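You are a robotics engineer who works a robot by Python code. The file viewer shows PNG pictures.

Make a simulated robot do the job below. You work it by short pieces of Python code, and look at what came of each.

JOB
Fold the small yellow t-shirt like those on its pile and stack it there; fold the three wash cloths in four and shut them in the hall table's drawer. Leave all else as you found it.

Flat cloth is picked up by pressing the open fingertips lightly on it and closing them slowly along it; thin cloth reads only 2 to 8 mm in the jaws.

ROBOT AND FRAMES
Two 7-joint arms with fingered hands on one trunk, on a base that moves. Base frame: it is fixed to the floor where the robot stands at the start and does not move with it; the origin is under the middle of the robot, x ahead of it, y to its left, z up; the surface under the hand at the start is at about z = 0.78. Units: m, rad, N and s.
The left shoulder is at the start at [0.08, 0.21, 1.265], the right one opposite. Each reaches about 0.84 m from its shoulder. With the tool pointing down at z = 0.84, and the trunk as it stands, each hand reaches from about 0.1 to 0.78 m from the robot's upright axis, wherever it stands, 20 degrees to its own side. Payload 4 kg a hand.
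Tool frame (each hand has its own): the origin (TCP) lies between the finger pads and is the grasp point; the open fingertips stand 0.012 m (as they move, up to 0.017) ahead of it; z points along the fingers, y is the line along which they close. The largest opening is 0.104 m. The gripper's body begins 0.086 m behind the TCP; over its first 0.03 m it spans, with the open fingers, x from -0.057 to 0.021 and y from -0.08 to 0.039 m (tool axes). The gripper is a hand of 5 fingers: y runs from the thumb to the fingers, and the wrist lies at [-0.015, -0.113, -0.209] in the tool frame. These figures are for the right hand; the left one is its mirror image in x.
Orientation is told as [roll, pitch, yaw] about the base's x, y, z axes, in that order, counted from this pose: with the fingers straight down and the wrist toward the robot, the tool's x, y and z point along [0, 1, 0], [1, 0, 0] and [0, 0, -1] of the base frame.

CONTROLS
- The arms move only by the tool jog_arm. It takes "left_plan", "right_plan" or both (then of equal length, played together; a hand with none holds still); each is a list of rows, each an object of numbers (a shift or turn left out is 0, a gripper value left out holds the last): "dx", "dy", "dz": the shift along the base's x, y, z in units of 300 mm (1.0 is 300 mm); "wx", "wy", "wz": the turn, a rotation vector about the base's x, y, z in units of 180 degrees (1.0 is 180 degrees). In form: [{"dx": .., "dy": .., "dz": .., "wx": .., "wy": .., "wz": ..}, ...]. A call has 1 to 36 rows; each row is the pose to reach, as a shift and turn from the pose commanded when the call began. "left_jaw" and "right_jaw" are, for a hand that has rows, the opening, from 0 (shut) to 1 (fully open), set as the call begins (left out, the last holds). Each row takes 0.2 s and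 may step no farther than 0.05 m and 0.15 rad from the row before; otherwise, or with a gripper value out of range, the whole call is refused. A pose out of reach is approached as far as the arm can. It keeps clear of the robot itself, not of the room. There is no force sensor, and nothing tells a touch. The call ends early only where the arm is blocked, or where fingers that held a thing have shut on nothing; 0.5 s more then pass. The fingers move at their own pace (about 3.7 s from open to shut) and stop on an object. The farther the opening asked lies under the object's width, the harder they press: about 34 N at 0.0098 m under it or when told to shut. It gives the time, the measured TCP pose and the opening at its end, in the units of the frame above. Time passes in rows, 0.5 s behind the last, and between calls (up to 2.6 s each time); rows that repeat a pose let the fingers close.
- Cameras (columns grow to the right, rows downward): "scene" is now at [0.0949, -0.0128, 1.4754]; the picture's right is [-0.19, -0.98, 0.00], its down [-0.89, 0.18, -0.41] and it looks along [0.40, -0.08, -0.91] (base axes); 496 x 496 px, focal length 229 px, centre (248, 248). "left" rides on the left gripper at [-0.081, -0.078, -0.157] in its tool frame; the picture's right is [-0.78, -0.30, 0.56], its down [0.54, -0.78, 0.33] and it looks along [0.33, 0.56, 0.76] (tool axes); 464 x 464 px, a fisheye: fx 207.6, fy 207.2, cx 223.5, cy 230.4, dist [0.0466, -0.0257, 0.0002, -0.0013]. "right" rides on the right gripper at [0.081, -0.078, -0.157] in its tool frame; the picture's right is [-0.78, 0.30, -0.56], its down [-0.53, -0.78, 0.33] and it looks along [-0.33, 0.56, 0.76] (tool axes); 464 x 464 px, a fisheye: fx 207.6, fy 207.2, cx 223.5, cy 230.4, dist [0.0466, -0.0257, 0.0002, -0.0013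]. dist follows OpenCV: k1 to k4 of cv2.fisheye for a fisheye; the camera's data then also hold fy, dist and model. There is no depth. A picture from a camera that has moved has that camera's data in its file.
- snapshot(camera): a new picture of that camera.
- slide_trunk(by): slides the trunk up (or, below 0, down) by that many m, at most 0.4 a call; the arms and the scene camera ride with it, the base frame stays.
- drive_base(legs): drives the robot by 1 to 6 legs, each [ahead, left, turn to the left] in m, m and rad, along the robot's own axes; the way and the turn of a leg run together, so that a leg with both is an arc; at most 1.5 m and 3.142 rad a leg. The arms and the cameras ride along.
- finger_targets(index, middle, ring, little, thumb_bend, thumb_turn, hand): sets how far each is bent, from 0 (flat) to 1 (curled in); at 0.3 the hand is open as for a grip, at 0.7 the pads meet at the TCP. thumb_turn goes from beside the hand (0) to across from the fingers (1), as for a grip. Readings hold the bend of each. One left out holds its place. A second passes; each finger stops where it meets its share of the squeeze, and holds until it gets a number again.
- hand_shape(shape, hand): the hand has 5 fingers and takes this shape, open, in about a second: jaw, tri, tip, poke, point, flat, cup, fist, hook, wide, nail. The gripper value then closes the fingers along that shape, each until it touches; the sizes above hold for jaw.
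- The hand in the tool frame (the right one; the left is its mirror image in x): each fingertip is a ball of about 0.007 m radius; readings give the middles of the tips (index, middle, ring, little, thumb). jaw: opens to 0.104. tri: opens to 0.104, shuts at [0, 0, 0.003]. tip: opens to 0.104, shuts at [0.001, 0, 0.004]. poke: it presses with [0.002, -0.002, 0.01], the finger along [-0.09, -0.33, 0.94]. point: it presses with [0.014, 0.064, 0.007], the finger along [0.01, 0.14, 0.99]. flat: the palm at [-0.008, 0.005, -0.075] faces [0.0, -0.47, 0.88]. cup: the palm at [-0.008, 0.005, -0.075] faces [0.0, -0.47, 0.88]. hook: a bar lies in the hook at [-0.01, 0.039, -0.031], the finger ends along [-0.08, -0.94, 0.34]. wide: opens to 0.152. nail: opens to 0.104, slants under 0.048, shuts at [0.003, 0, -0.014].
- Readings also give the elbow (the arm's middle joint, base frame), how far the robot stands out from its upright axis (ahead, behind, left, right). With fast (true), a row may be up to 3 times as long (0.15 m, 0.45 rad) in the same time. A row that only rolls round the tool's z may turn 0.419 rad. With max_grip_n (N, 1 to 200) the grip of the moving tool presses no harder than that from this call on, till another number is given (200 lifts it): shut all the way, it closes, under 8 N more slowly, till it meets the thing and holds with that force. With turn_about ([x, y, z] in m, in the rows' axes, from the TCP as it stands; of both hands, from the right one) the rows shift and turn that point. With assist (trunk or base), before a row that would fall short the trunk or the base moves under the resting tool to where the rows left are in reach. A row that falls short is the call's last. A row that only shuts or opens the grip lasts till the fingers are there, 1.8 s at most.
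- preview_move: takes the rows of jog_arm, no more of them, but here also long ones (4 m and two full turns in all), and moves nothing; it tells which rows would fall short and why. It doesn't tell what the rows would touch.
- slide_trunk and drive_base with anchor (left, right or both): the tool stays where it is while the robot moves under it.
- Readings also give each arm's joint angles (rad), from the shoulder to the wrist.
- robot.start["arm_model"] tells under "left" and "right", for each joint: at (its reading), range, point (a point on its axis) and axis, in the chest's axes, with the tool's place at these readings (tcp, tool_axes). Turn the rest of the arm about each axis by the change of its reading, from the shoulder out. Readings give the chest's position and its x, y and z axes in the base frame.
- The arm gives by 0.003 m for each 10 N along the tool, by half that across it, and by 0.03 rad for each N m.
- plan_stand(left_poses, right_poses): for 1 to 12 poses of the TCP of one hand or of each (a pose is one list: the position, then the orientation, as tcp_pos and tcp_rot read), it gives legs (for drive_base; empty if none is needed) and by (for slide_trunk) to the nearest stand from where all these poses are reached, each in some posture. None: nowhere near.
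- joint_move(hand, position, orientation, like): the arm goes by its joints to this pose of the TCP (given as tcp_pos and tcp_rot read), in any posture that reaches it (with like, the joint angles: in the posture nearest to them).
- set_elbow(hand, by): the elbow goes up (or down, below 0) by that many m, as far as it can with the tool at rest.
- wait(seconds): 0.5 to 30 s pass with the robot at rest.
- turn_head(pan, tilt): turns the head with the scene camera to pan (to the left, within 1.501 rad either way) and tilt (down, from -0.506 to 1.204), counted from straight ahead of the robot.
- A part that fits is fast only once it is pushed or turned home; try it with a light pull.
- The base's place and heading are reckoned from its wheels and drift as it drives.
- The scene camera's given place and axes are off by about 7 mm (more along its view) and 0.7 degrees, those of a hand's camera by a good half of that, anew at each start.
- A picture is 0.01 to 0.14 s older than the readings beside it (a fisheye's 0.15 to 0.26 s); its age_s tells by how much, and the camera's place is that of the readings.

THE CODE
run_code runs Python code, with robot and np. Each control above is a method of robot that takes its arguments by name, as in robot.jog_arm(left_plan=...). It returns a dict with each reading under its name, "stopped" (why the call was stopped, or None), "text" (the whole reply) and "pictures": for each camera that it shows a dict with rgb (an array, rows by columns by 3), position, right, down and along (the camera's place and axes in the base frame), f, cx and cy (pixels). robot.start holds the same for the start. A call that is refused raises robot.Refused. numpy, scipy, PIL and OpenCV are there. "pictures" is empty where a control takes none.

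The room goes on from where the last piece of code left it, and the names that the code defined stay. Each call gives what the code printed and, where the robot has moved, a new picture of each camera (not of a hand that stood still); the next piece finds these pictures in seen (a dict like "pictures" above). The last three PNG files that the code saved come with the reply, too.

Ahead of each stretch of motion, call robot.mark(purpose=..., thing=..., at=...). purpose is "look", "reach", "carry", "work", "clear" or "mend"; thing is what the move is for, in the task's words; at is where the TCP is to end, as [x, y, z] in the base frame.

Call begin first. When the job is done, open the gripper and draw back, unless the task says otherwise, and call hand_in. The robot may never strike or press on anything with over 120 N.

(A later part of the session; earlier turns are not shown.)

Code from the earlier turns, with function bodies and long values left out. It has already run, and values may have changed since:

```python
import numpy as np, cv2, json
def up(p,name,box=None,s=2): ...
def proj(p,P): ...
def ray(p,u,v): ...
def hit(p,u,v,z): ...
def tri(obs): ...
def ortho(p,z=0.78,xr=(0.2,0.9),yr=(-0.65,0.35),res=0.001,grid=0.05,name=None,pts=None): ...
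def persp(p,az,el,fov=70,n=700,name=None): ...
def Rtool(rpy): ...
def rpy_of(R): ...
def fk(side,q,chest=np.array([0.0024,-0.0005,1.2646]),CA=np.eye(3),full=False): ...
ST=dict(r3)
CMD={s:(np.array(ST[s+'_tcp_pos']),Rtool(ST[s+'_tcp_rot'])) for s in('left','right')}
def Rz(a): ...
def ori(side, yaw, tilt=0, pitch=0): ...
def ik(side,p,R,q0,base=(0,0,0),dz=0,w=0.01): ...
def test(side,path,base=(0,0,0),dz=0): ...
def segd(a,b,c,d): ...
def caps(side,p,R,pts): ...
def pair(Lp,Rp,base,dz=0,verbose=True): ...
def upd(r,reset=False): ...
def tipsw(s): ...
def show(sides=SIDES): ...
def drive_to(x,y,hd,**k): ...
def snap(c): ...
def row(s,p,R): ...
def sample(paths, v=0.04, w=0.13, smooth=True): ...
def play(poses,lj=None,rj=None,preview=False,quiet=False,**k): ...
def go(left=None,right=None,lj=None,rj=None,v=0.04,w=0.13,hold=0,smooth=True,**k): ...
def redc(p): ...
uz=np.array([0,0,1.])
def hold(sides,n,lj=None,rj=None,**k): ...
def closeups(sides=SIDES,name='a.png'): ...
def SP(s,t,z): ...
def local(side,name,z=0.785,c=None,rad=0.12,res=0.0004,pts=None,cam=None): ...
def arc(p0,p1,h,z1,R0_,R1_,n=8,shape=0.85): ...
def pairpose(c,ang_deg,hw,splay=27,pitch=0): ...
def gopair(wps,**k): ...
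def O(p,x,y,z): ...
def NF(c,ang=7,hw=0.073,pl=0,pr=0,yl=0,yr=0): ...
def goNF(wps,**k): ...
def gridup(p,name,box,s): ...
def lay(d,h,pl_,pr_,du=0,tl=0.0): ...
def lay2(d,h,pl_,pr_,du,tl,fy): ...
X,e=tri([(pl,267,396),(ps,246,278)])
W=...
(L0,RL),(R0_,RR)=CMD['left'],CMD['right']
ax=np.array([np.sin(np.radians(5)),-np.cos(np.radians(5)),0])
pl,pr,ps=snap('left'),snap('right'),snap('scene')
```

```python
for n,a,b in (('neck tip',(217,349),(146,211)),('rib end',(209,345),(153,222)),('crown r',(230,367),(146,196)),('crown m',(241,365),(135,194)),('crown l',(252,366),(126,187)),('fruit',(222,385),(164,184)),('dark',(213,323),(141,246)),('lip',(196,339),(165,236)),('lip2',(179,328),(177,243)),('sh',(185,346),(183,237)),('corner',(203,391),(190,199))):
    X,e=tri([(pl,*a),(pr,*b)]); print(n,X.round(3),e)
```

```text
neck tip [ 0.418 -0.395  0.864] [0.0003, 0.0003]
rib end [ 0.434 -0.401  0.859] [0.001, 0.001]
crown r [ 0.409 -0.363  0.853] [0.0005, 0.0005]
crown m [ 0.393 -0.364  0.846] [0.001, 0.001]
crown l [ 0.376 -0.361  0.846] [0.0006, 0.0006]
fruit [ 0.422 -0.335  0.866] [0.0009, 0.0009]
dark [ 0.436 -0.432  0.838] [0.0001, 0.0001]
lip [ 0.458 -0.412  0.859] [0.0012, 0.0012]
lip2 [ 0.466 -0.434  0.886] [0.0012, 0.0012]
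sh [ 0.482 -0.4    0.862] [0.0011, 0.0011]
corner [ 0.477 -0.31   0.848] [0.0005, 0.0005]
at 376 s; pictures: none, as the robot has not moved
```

```python
robot.mark(purpose='mend',thing='small yellow t-shirt',at=[0.447,-0.413,0.85])
RR=ori('right',90,5,0)
go(left=[((0.34,-0.36,0.96),ori('left',-68,2,-4)),((0.37,-0.22,0.95),ori('left',-60,0,0)),((0.38,-0.19,0.94),ori('left',-58,0,0))],right=[((0.485,-0.455,0.94),ori('right',87,3,6)),((0.45,-0.416,0.89),RR),((0.447,-0.413,0.85),RR)],rj=0.25,v=[0.04,0.035,0.012])
closeups(sides=('right',),name='a.png')
gridup(snap('left'),'b.png',(140,100,340,280),5)
```

```text
t 379.7 stopped None base [0.0201, -0.2722, 0.124] chest z 1.2644
  left [ 0.38   -0.1899  0.94  ] dev mm [0.  0.1 0. ] rot dev [0.    0.    0.001] open 0.0324 tip bottom z [0.9291 0.9292 0.9324 0.9452 0.9295] elb [0.12 0.05 0.99]
  right [ 0.4475 -0.4122  0.8496] dev mm [ 0.5  0.8 -0.4] rot dev [0.002 0.    0.   ] open 0.0278 tip bottom z [0.8381 0.8398 0.8448 0.859  0.8402] elb [ 0.16 -0.6   0.99]
at 380 s; pictures: scene, right, left, a.png, b.png
```

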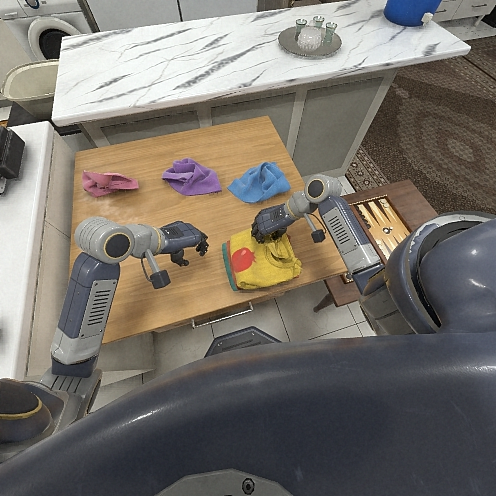

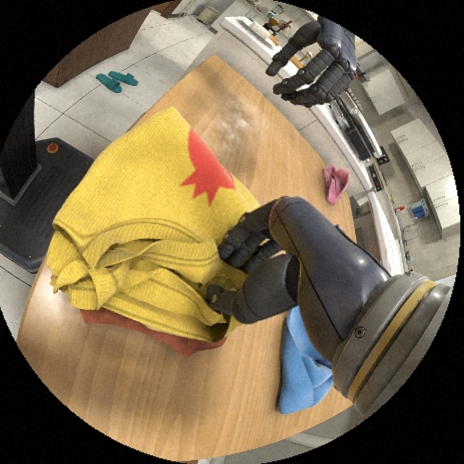

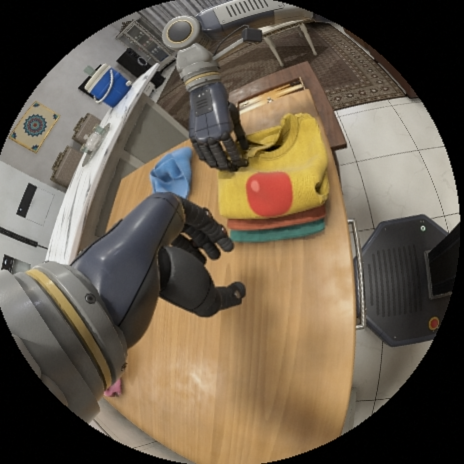

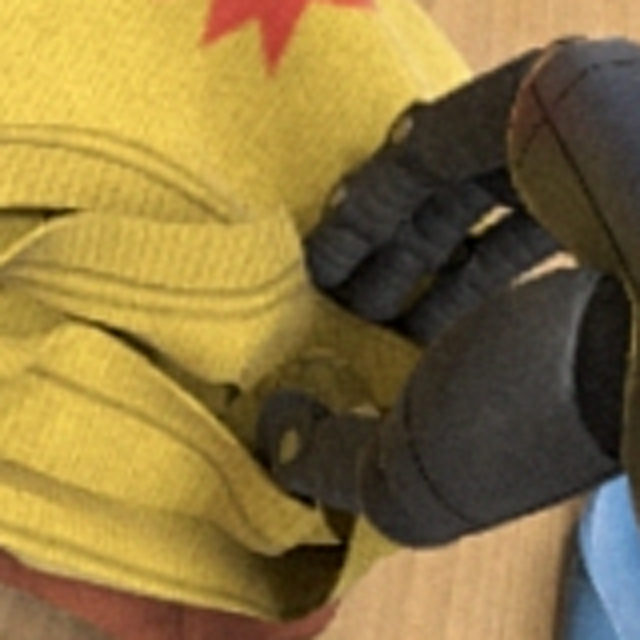

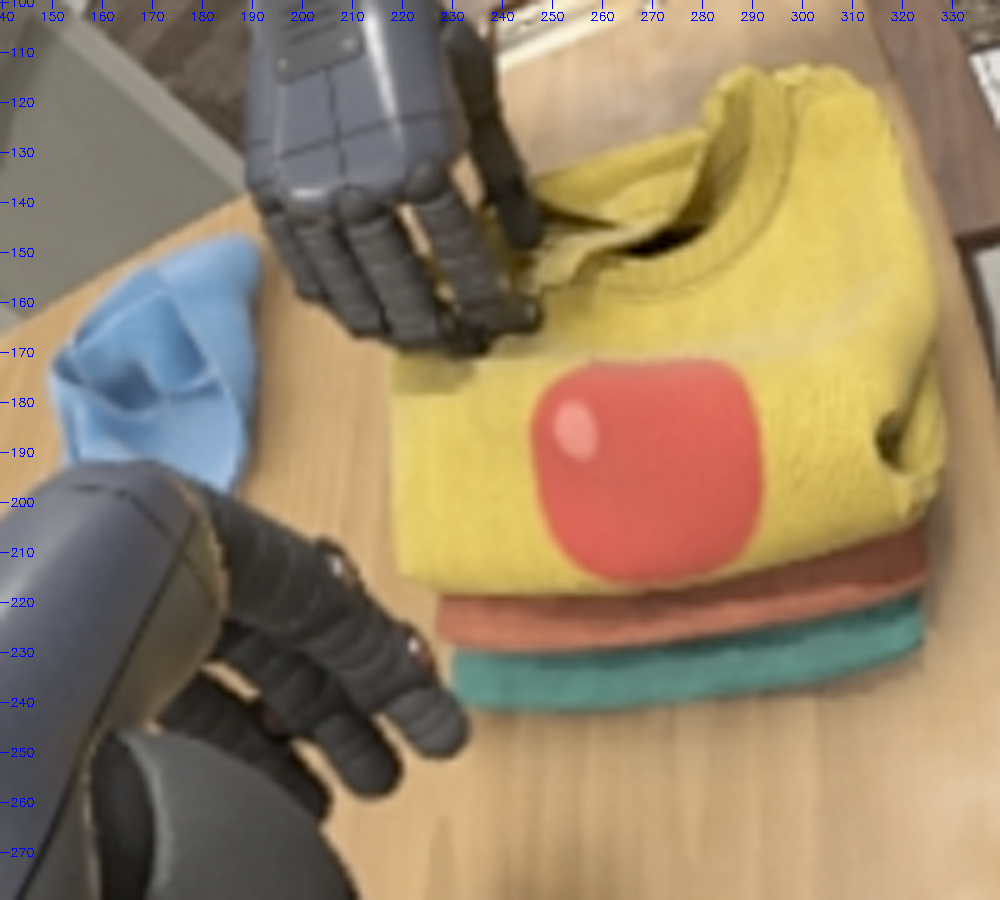

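```python
hold(['right'],2,rj=0,quiet=True)
print(ST['right_fingertips'])
go(right=[((0.451,-0.428,0.872),RR),((0.457,-0.452,0.873),ori('right',90,5,8))],v=0.012)
pl,pr=snap('left'),snap('right')
ortho(pr,z=0.85,xr=(0.25,0.57),yr=(-0.6,-0.2),res=0.0005,name='a.png',grid=0.02)
gridup(pl,'b.png',(140,80,340,260),5)
```

```text
[[0.0065, 0.0051, 0.0047], [-0.0111, 0.0049, 0.0048], [-0.0282, 0.0002, 0.0001], [-0.0424, 0.0012, -0.012], [0.0011, -0.0108, 0.0035]]
t 383.6 stopped None base [0.0201, -0.2722, 0.124] chest z 1.2644
  right [ 0.4569 -0.4514  0.8732] dev mm [-0.1  0.6  0.2] rot dev [ 0.004  0.002 -0.002] open 0.0 tip bottom z [0.8617 0.8615 0.8685 0.8818 0.8611] elb [ 0.16 -0.61  1.  ]
at 384 s; pictures: scene, right, a.png, b.png
```

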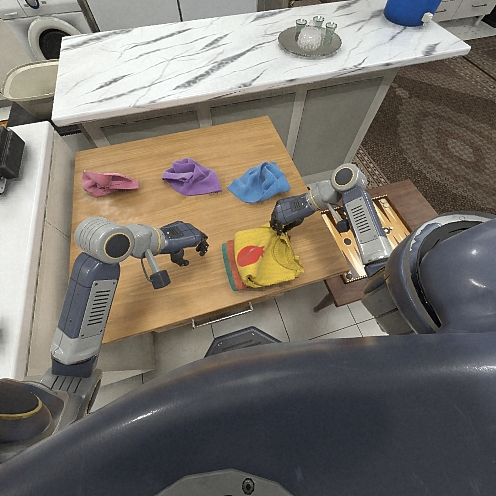

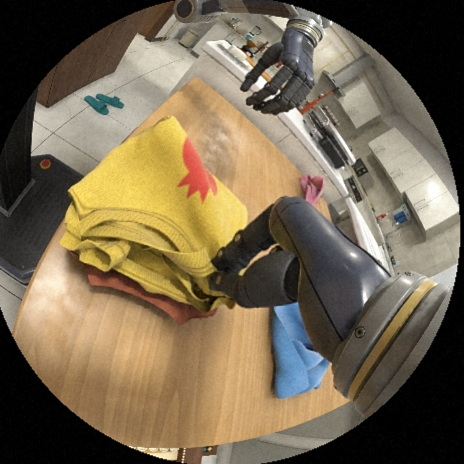

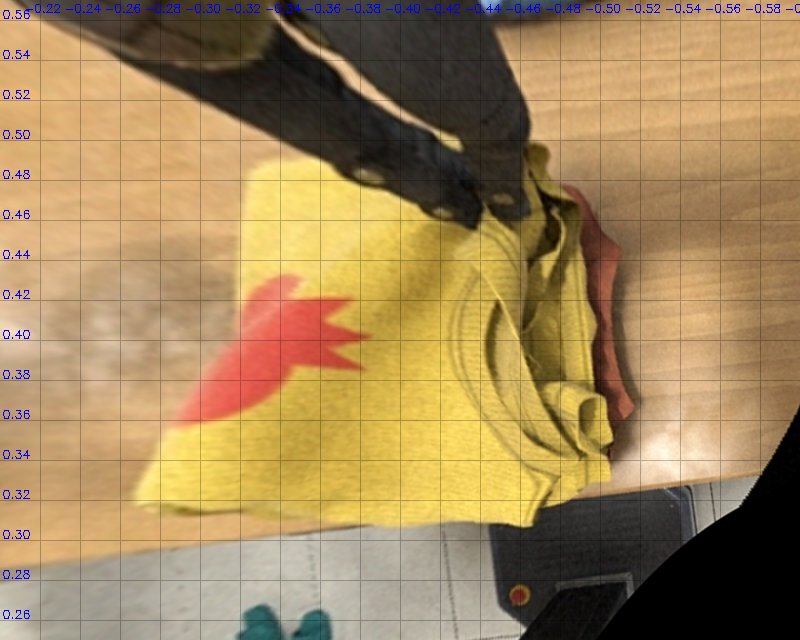

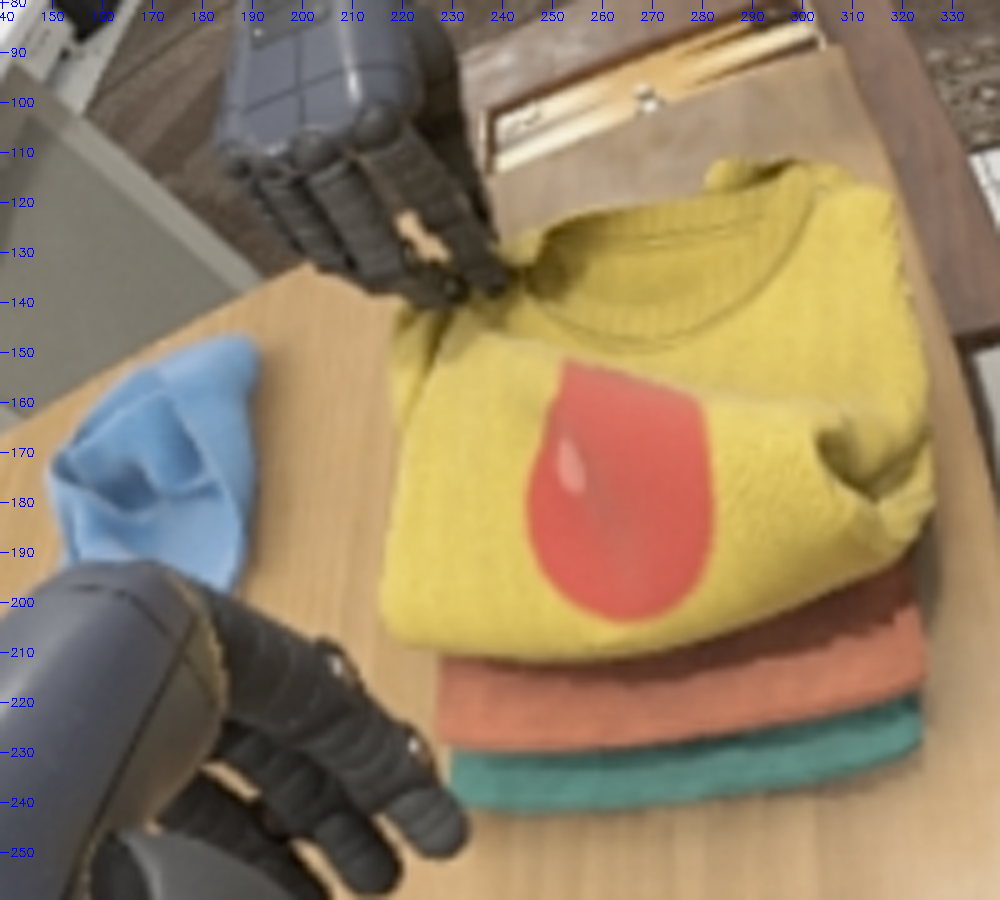

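```python
RR=ori('right',90,5,15)
go(right=[((0.462,-0.452,0.862),RR),((0.464,-0.447,0.85),RR)],v=0.01,quiet=True)
robot.mark(purpose='clear',thing='small yellow t-shirt',at=[0.48,-0.46,0.93])
go(right=[((0.464,-0.452,0.851),RR),((0.464,-0.458,0.852),RR)],rj=0.22,v=0.003,quiet=True)
go(right=[((0.467,-0.475,0.862),RR),((0.475,-0.475,0.90),RR),((0.485,-0.44,0.94),ori('right',75,3,0))],v=[0.012,0.02,0.03])
pl,pr,ps=snap('left'),snap('right'),snap('scene')
ortho(pr,z=0.85,xr=(0.25,0.57),yr=(-0.6,-0.2),res=0.0005,name='a.png',grid=0.02)
gridup(pl,'b.png',(140,80,340,260),5)
gridup(ps,'c.png',(210,205,320,305),8)
```

```text
t 391.3 stopped None base [0.0201, -0.2722, 0.124] chest z 1.2644
  right [ 0.4862 -0.4392  0.9399] dev mm [ 1.2  0.8 -0.1] rot dev [-0.003 -0.001 -0.004] open 0.0235 tip bottom z [0.9283 0.9291 0.9338 0.9476 0.9292] elb [ 0.2  -0.64  1.02]
at 391 s; pictures: scene, right, a.png, b.png, c.png
```

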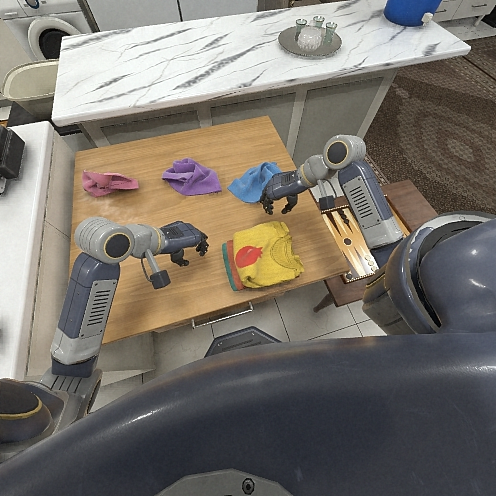

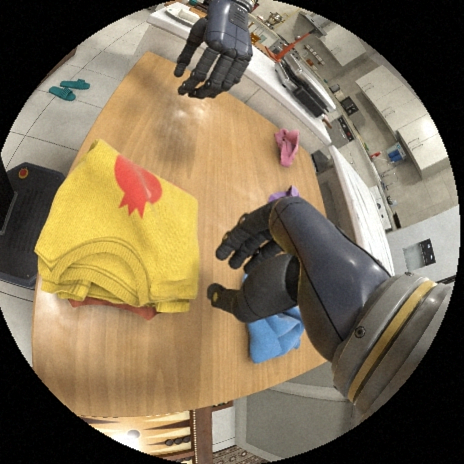

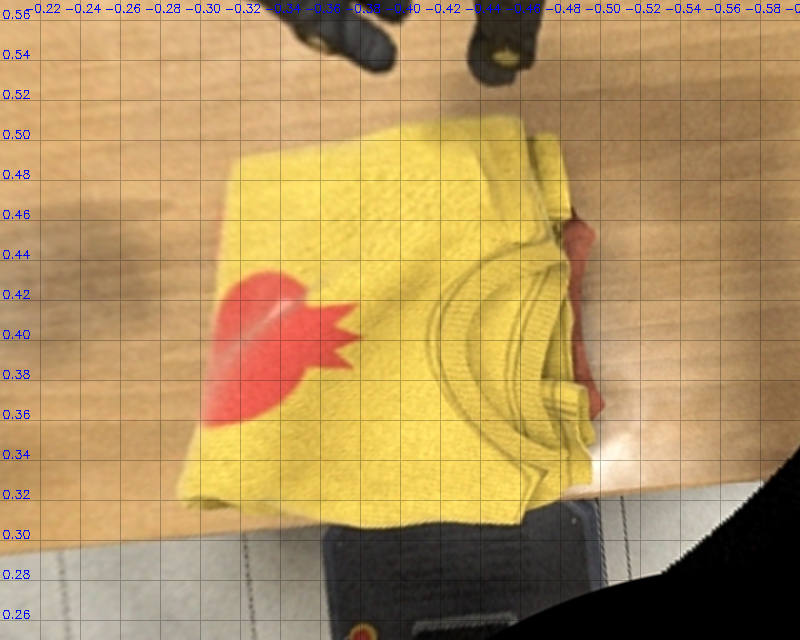

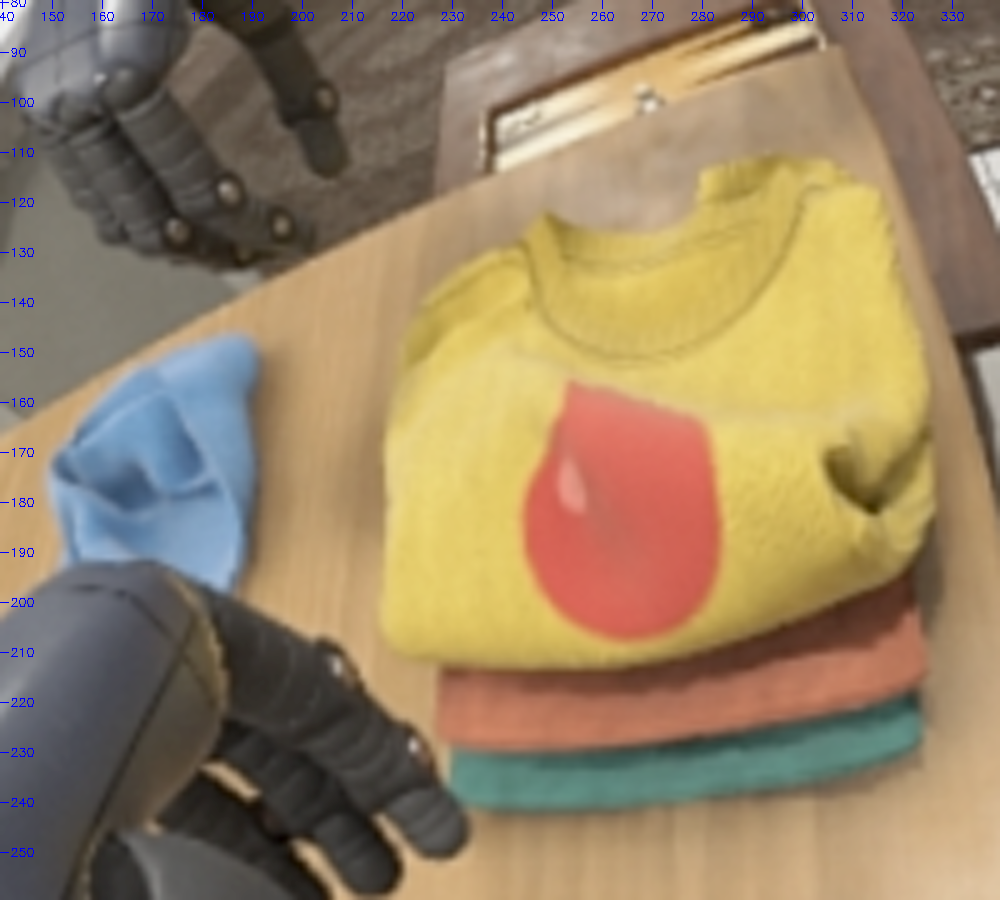

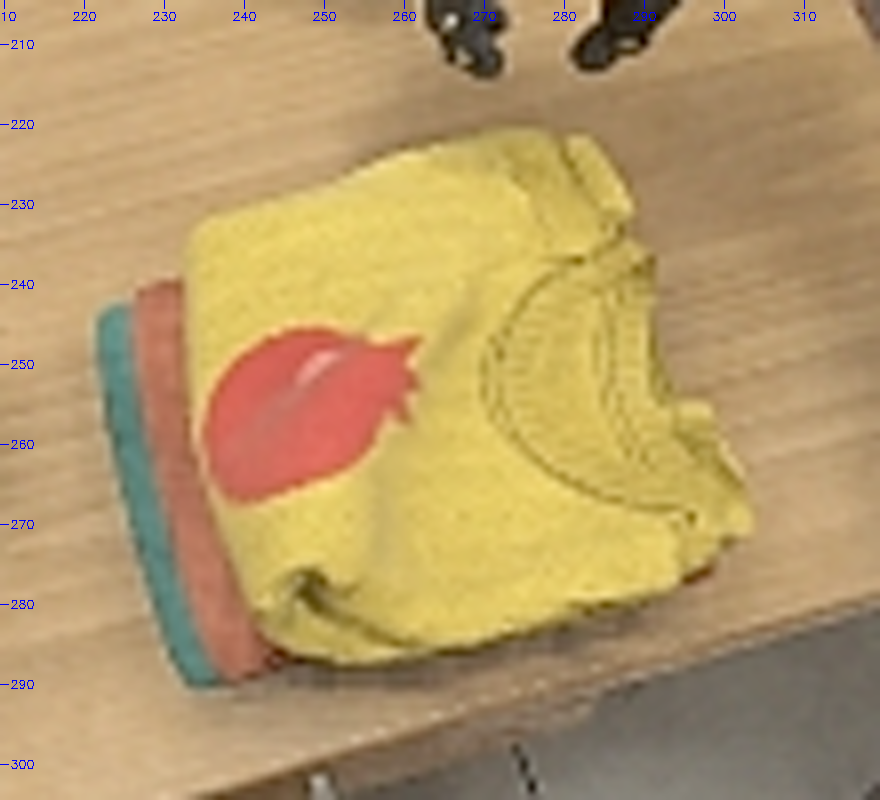

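```python
gridup(pr,'a.png',(25,125,215,325),5)
for n,o in (('corner',[(pl,306,170),(pr,98,141)]),('corner s',[(pl,306,170),(ps,248,277)]),('corner rs',[(pr,98,141),(ps,248,277)]),('shine',[(pl,254,176),(pr,148,194)]),('neck low',[(pl,267,151),(pr,112,238)]),('rib far',[(pl,246,130),(pr,156,286)]),('crown',[(pr,133,217),(ps,262,252)])):
    X,e=tri(o); print(n,X.round(3),e)
```

```text
corner [ 0.326 -0.323  0.884] [0.0038, 0.0038]
corner s [ 0.323 -0.318  0.893] [0.0022, 0.0022]
corner rs [ 0.329 -0.319  0.881] [0.0001, 0.0001]
shine [ 0.414 -0.348  0.859] [0.0018, 0.0018]
neck low [ 0.396 -0.411  0.842] [0.0052, 0.0052]
rib far [ 0.446 -0.46   0.862] [0.0063, 0.0063]
crown [ 0.41  -0.379  0.848] [0.0027, 0.0027]
at 391 s; pictures: a.png
```

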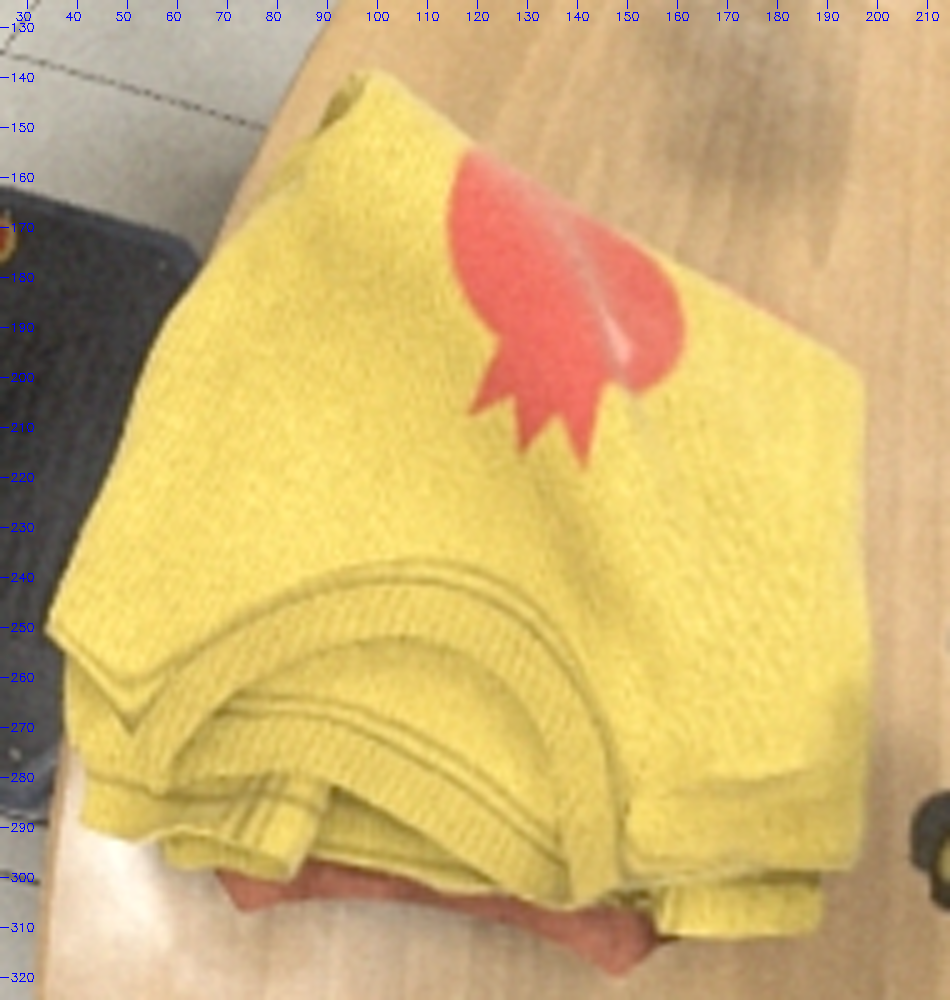

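```python
robot.mark(purpose='work',thing='small yellow t-shirt',at=[0.37,-0.31,0.78])
r=robot.hand_shape(shape='flat',hand='left'); upd(r)
T=np.array(ST['left_fingertips']); print(T)
n=np.array([0,-0.47,0.88]); n/=np.linalg.norm(n); print(T@n, np.array([0.008,0.005,-0.075])@n)
RF=ori('left',-85,0,28); print((T@RF.T).round(3), (RF@np.array([0.008,0.005,-0.075])).round(3), (RF@np.array([-0.081,-0.078,-0.157])).round(3),(RF@np.array([0.015,-0.113,-0.209])).round(3))
up(snap('scene'),'a.png',(120,190,320,310),5); up(snap('left'),'b.png',s=1.5)
```

```text
[[-0.0109  0.0914 -0.0182]
 [ 0.0115  0.1039 -0.0152]
 [ 0.0336  0.0941 -0.022 ]
 [ 0.0533  0.0697 -0.0308]
 [-0.0459  0.0532 -0.0453]]
[-0.05911308 -0.06235571 -0.06373696 -0.06000418 -0.06502098] -0.06851119092106549
[[-0.005 -0.073  0.059]
 [ 0.019 -0.083  0.062]
 [ 0.04  -0.07   0.064]
 [ 0.057 -0.042  0.06 ]
 [-0.043 -0.03   0.065]] [0.005 0.031 0.069] [-0.093  0.135  0.102] [-0.002  0.198  0.131]
at 392 s; pictures: scene, left, a.png, b.png
```

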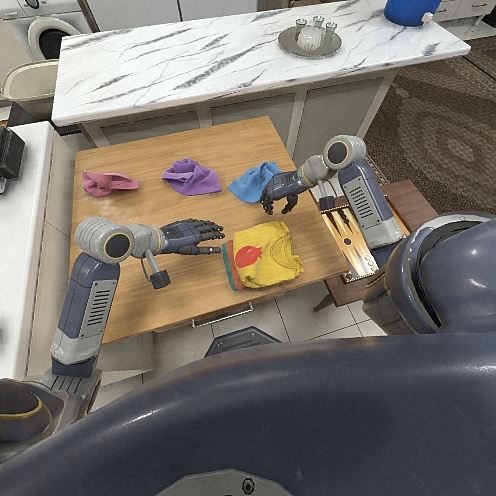

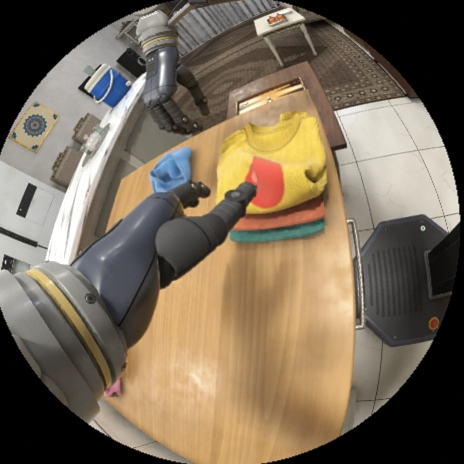

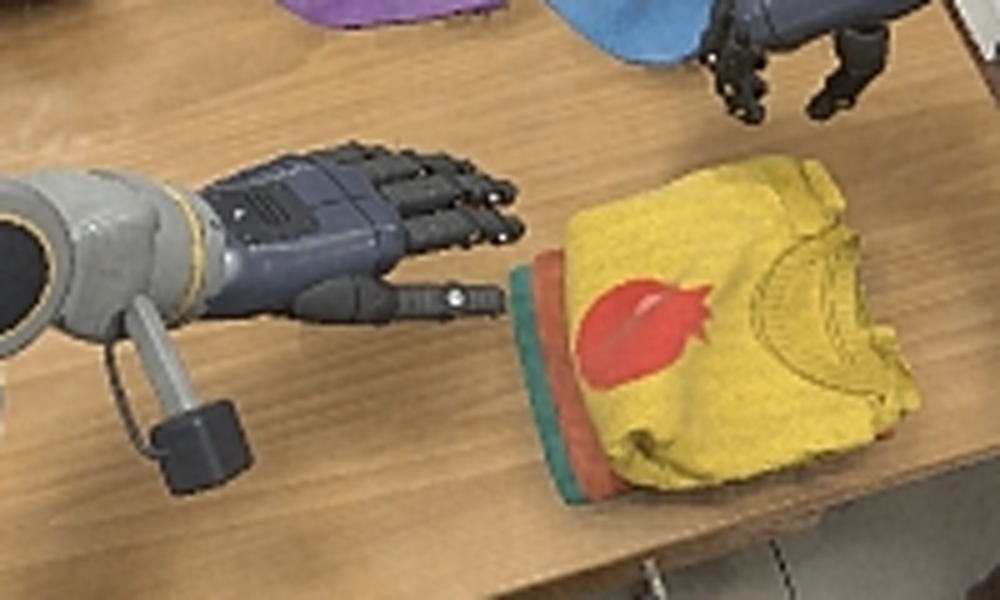

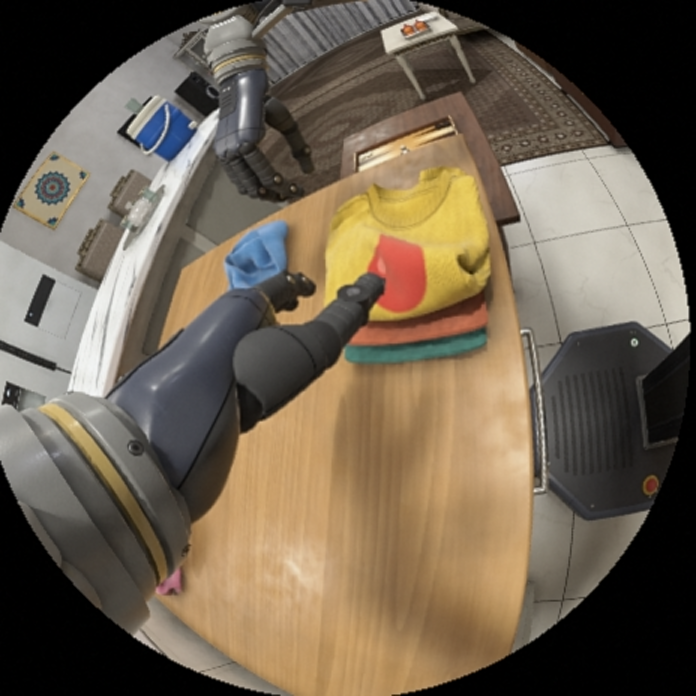

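```python
RF=ori('left',-83,0,25)
print((T@RF.T).round(3))
Lp=[((0.372,-0.30,0.875),RF),((0.372,-0.322,0.835),RF),((0.371,-0.316,0.797),RF),((0.369,-0.294,0.795),RF)]
r=go(left=Lp,v=[0.04,0.025,0.012,0.008],preview=True)
if 'every row is in reach' in r['text']:
    go(left=Lp,v=[0.04,0.025,0.012,0.008])
    gridup(snap('right'),'b.png',(25,105,235,325),4)
    go(left=[((0.369,-0.29,0.84),RF),((0.385,-0.20,0.90),ori('left',-65,0,12))],v=[0.02,0.04])
    pl,pr,ps=snap('left'),snap('right'),snap('scene')
    gridup(pr,'a.png',(25,125,215,325),5); gridup(ps,'c.png',(210,205,320,305),8)
```

```text
[[-0.002 -0.076  0.055]
 [ 0.022 -0.086  0.058]
 [ 0.043 -0.071  0.06 ]
 [ 0.059 -0.043  0.057]
 [-0.042 -0.034  0.064]]
13 rows: every row is in reach
left fingertips at the last pose, as now bent (base frame): [[0.367, -0.369, 0.851], [0.39, -0.379, 0.853], [0.411, -0.366, 0.854], [0.427, -0.338, 0.853], [0.327, -0.328, 0.858]]
t 395.9 stopped None base [0.0201, -0.2722, 0.124] chest z 1.2642
  left [ 0.3683 -0.2939  0.7944] dev mm [-0.7  0.1 -0.6] rot dev [0.002 0.    0.002] open 0.0 tip bottom z [0.8499 0.8501 0.8495 0.8513 0.8543] elb [ 0.07 -0.01  0.97]
t 397.6 stopped None base [0.0201, -0.2722, 0.124] chest z 1.2647
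  left [ 0.385  -0.1997  0.9001] dev mm [0.  0.3 0.1] rot dev [-0.001 -0.002  0.008] open 0.0 tip bottom z [0.9369 0.9349 0.9366 0.9438 0.9514] elb [0.06 0.01 0.97]
at 398 s; pictures: scene, left, b.png, a.png, c.png
```

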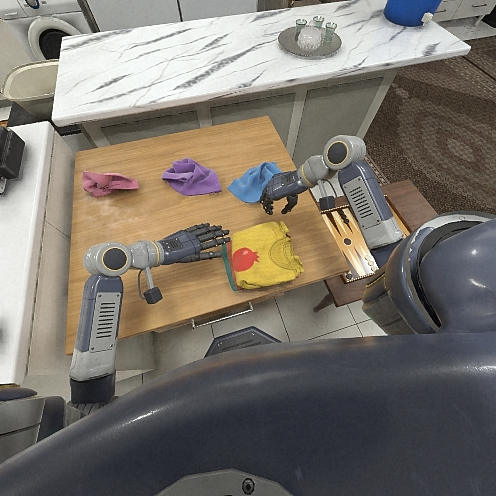

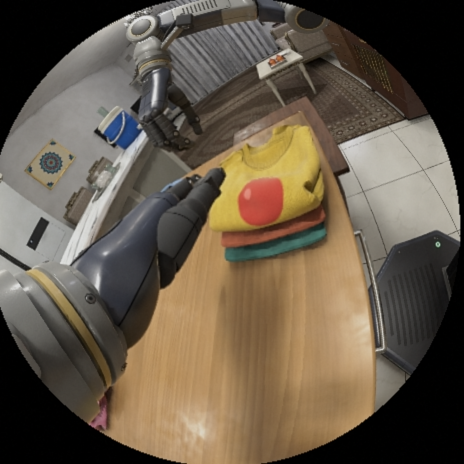

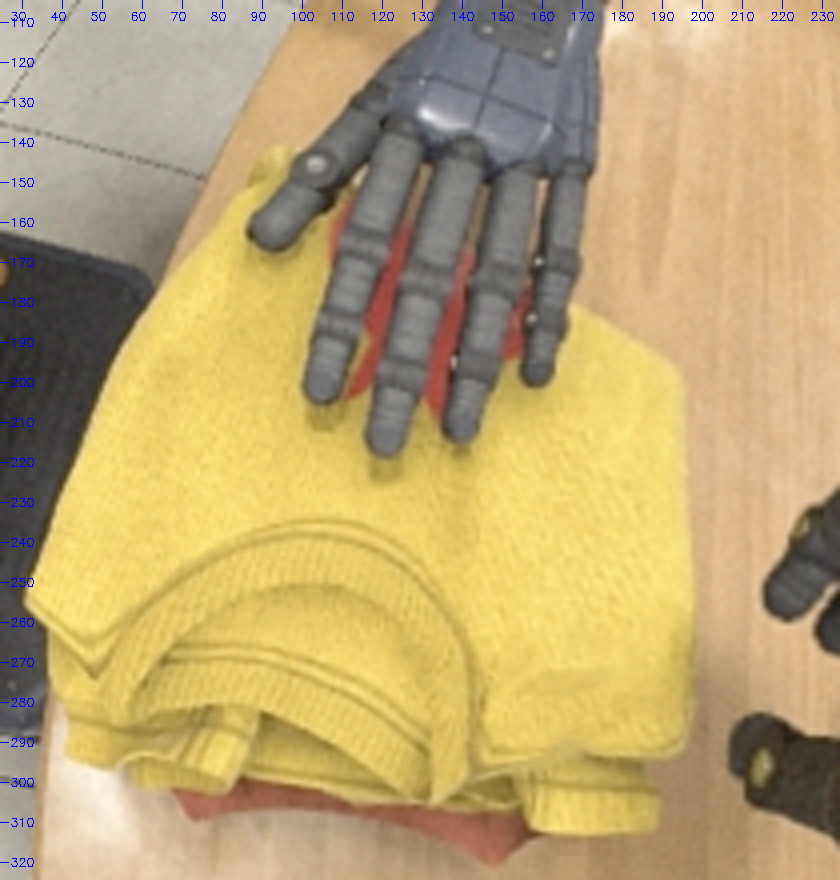

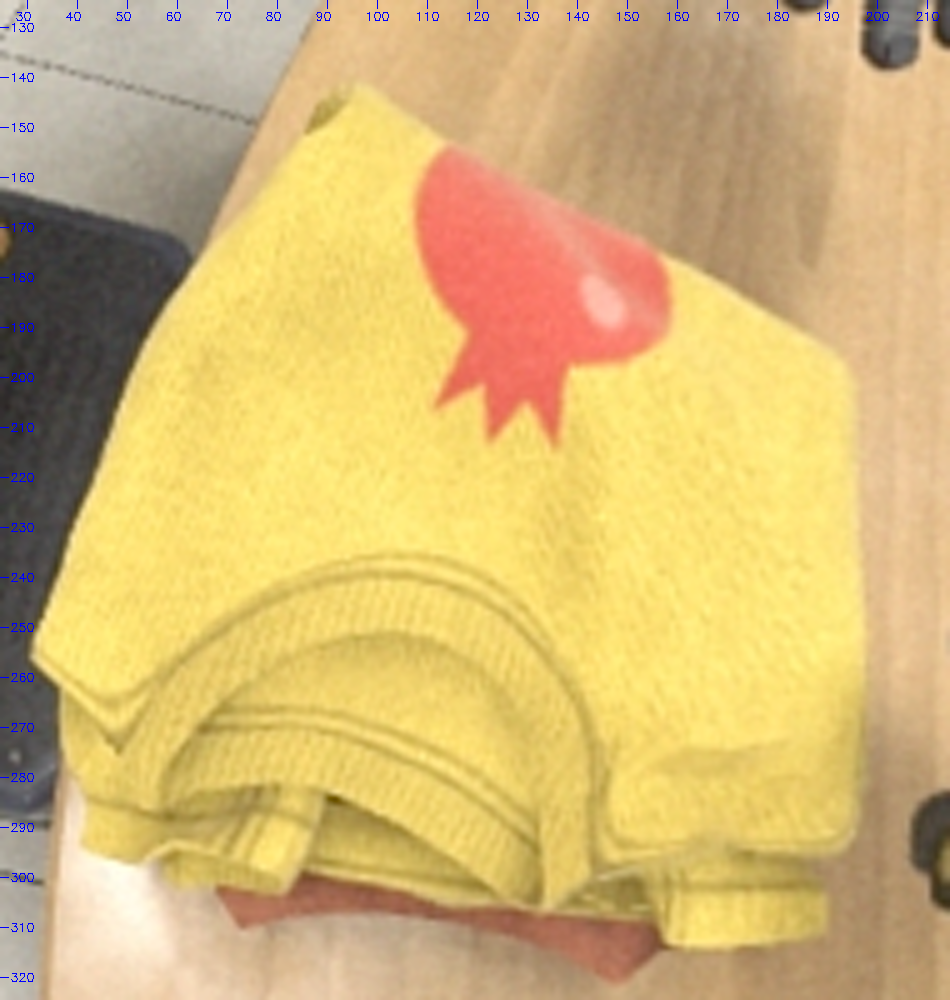

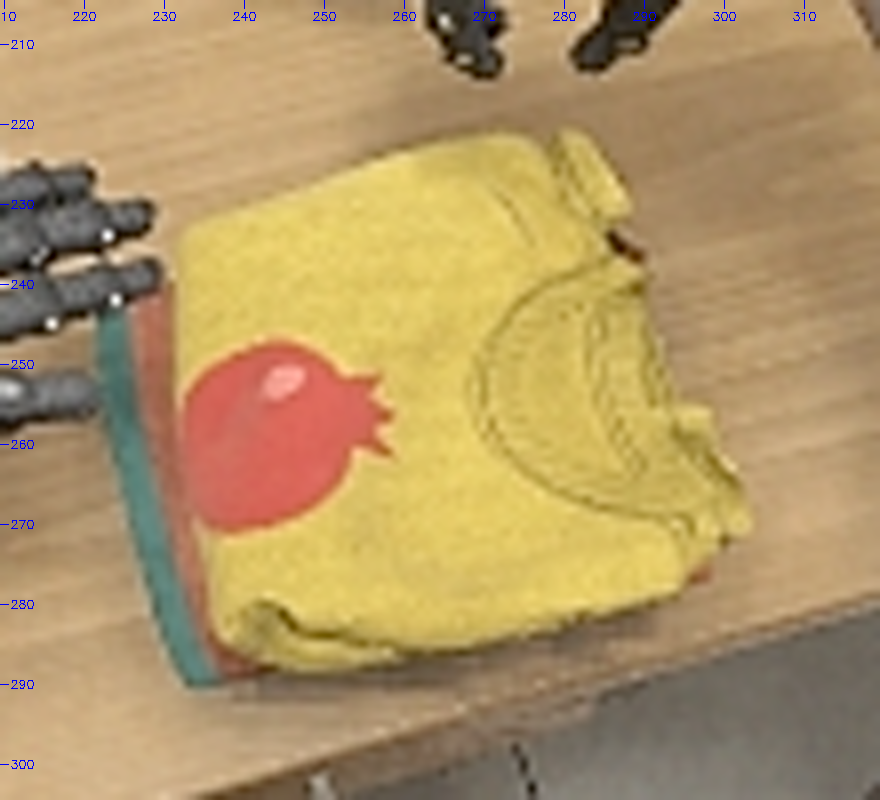

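```python
gridup(pl,'a.png',(195,110,340,275),6)
for n,o in (('corner rs',[(pr,96,142),(ps,243,280)]),('corner',[(pl,304,186),(pr,96,142)]),('shine',[(pr,145,185),(ps,245,252)])):
    X,e=tri(o); print(n,X.round(3),e)
ortho(ps,z=0.85,xr=(0.25,0.57),yr=(-0.6,-0.2),res=0.0005,name='b.png',grid=0.02)
ortho(ps,z=0.79,xr=(0.55,1.05),yr=(-0.65,0.3),res=0.0007,name='c.png',grid=0.05)
```

```text
corner rs [ 0.325 -0.307  0.865] [0.0032, 0.0032]
corner [ 0.322 -0.309  0.864] [0.0008, 0.0008]
shine [ 0.413 -0.329  0.853] [0.0058, 0.0058]
at 398 s; pictures: a.png, b.png, c.png
```

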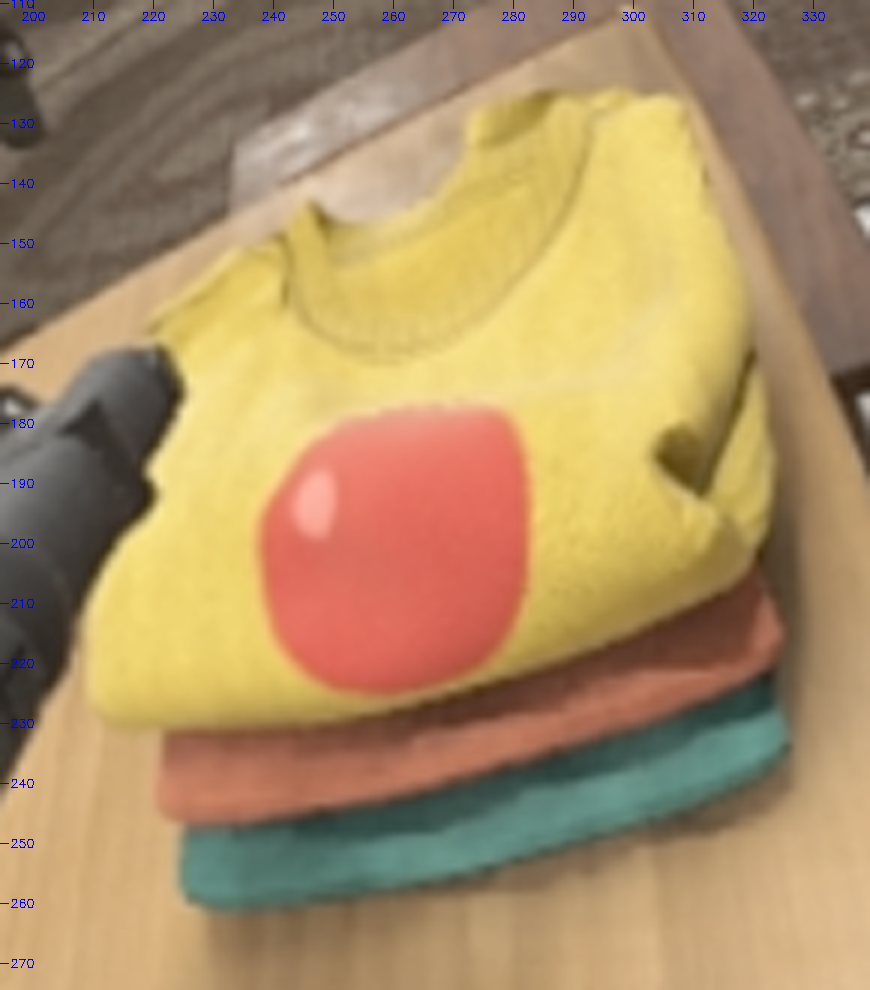

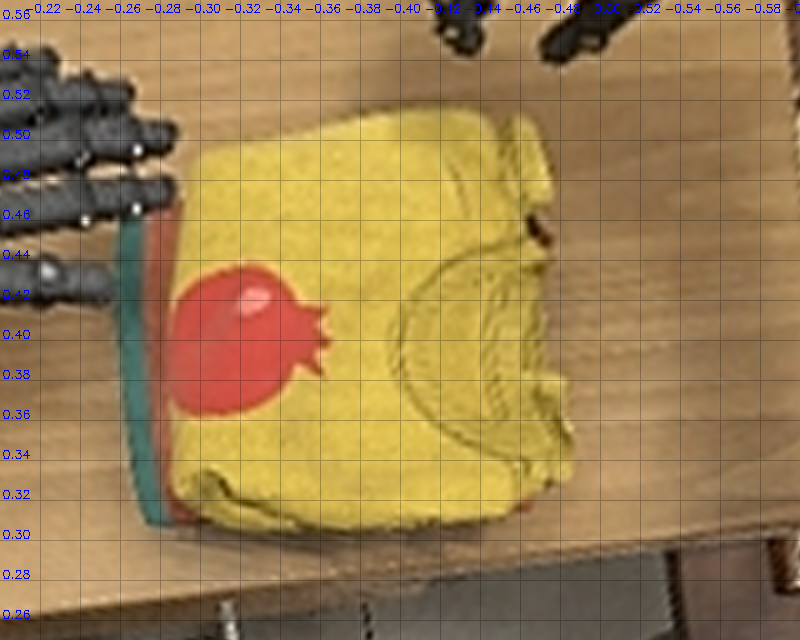

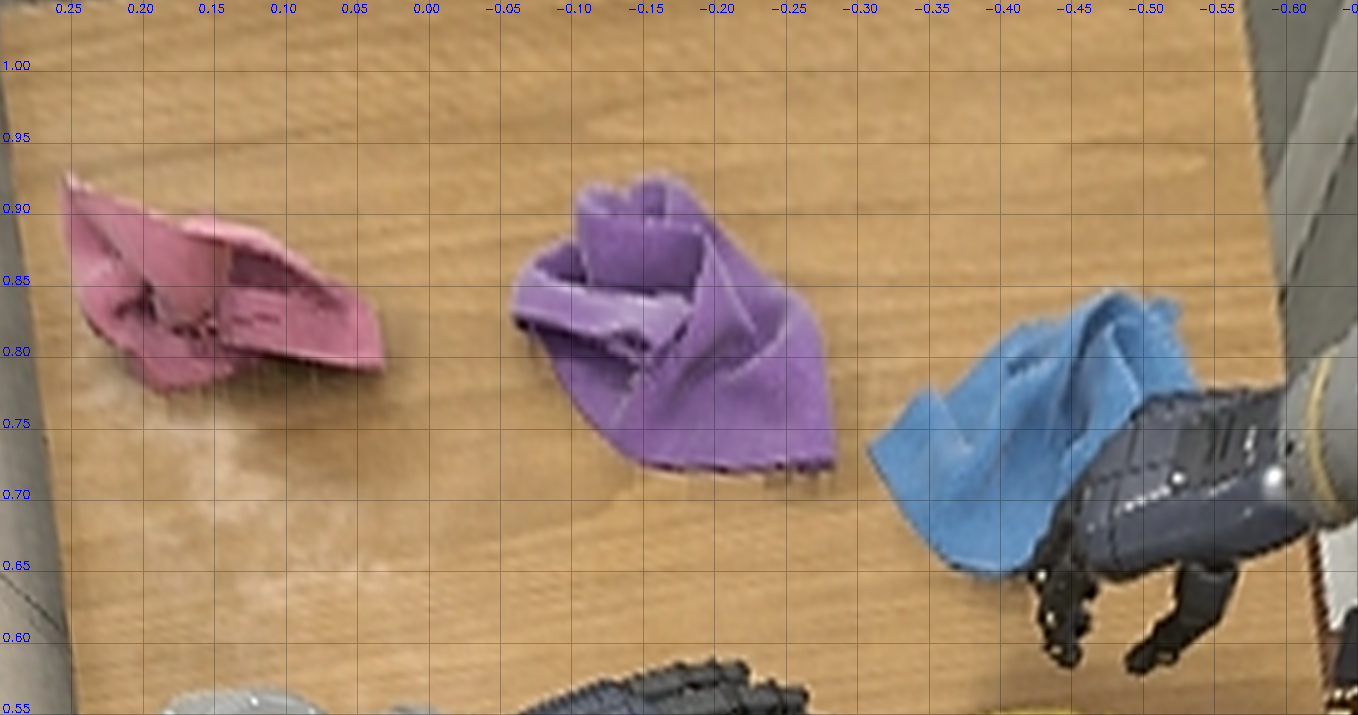

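```python
robot.mark(purpose='reach',thing='purple wash cloth',at=[0.70,-0.29,0.89])
t0=ST['clock']
drive_to(0.10,-0.2,8); base=ST['robot x, y, heading']
r=robot.hand_shape(shape='jaw',hand='left'); upd(r)
Lp=[((0.58,-0.08,0.92),ori('left',-35,0,0)),((0.73,-0.04,0.90),ori('left',-10,0,6))]
Rp=[((0.63,-0.335,0.93),ori('right',45,0,0)),((0.69,-0.31,0.89),ori('right',20,0,0))]
pair(Lp,Rp,base)
go(left=Lp,right=Rp,lj=0.35,rj=0.35,v=0.045)
pl,pr,ps=snap('left'),snap('right'),snap('scene')
ortho(pl,z=0.79,xr=(0.66,0.98),yr=(-0.36,0.04),res=0.0005,name='a.png',grid=0.02)
ortho(pr,z=0.79,xr=(0.66,0.98),yr=(-0.36,0.04),res=0.0005,name='b.png',grid=0.02)
```

```text
t 399.4 stopped None base [0.0995, -0.2031, 0.139] chest z 1.2647
  left [ 0.4619 -0.1213  0.9   ] dev mm [0. 0. 0.] rot dev [0. 0. 0.] open 0.0 tip bottom z [0.9368 0.9348 0.9365 0.9437 0.9513] elb [0.13 0.08 0.97]
  right [ 0.5673 -0.3595  0.9398] dev mm [0. 0. 0.] rot dev [0. 0. 0.] open 0.0235 tip bottom z [0.9283 0.9291 0.9338 0.9476 0.929 ] elb [ 0.28 -0.56  1.02]
  gap 0.180 | l e0.000 a0.00 ext0.35 q6 -1.28 elb[0.26 0.14 1.01] | r e0.000 a0.00 ext0.40 q6 -1.27 elb[ 0.31 -0.55  1.03]
  gap 0.111 | l e0.000 a0.00 ext0.46 q6 -0.98 elb[0.34 0.13 1.04] | r e0.000 a0.00 ext0.45 q6 -1.10 elb[ 0.34 -0.52  1.03]
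t 403.5 stopped None base [0.0994, -0.2032, 0.139] chest z 1.2645
  left [ 0.7303 -0.0399  0.8983] dev mm [ 0.3  0.1 -1.7] rot dev [-0.    -0.    -0.003] open 0.0355 tip bottom z [0.8904 0.8899 0.8946 0.9066 0.8861] elb [0.33 0.12 1.05]
  right [ 0.6902 -0.3094  0.8897] dev mm [ 0.2  0.6 -0.3] rot dev [ 0.001 -0.002  0.005] open 0.0372 tip bottom z [0.8788 0.8788 0.883  0.895  0.8797] elb [ 0.34 -0.5   1.01]
at 403 s; pictures: scene, right, left, a.png, b.png
```

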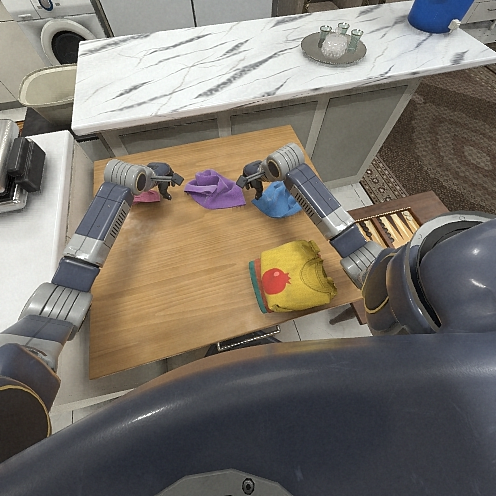

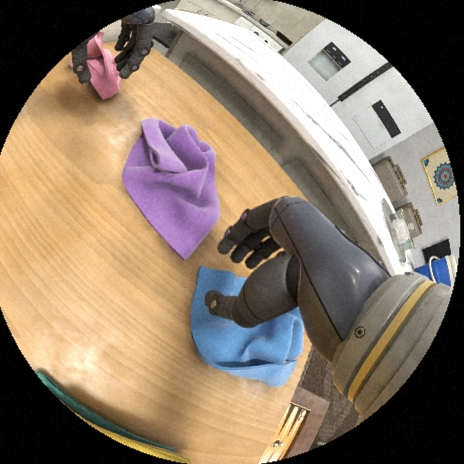

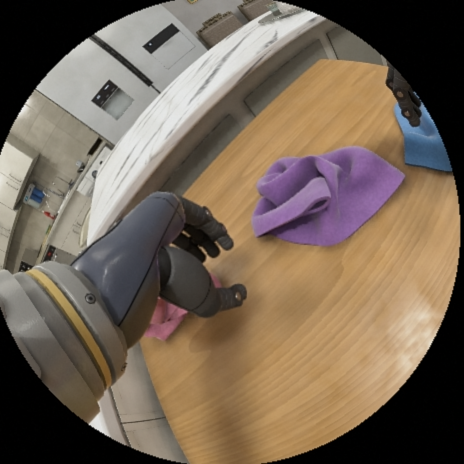

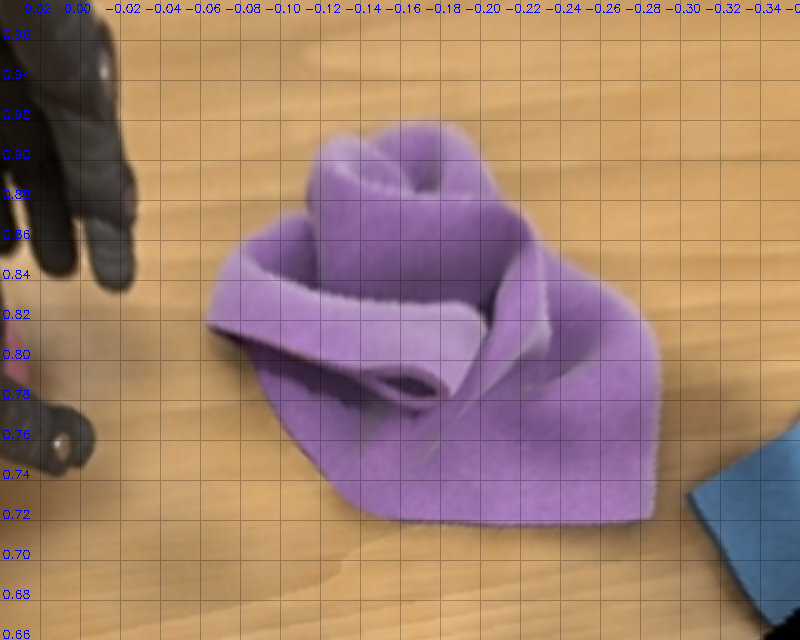

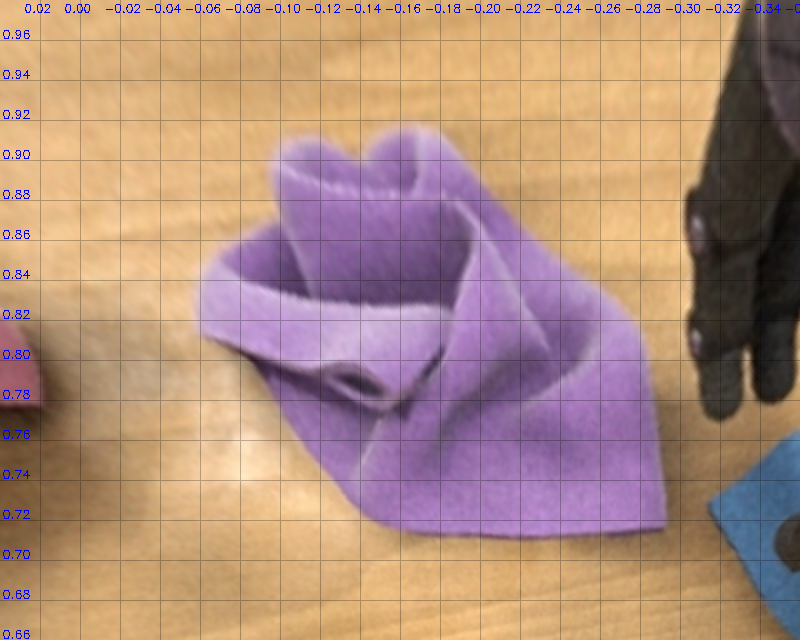

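```python
gridup(pl,'a.png',(240,135,415,255),6); gridup(pr,'b.png',(110,108,230,265),6); gridup(ps,'c.png',(175,160,255,218),11)
```

```text
at 403 s; pictures: a.png, b.png, c.png
```

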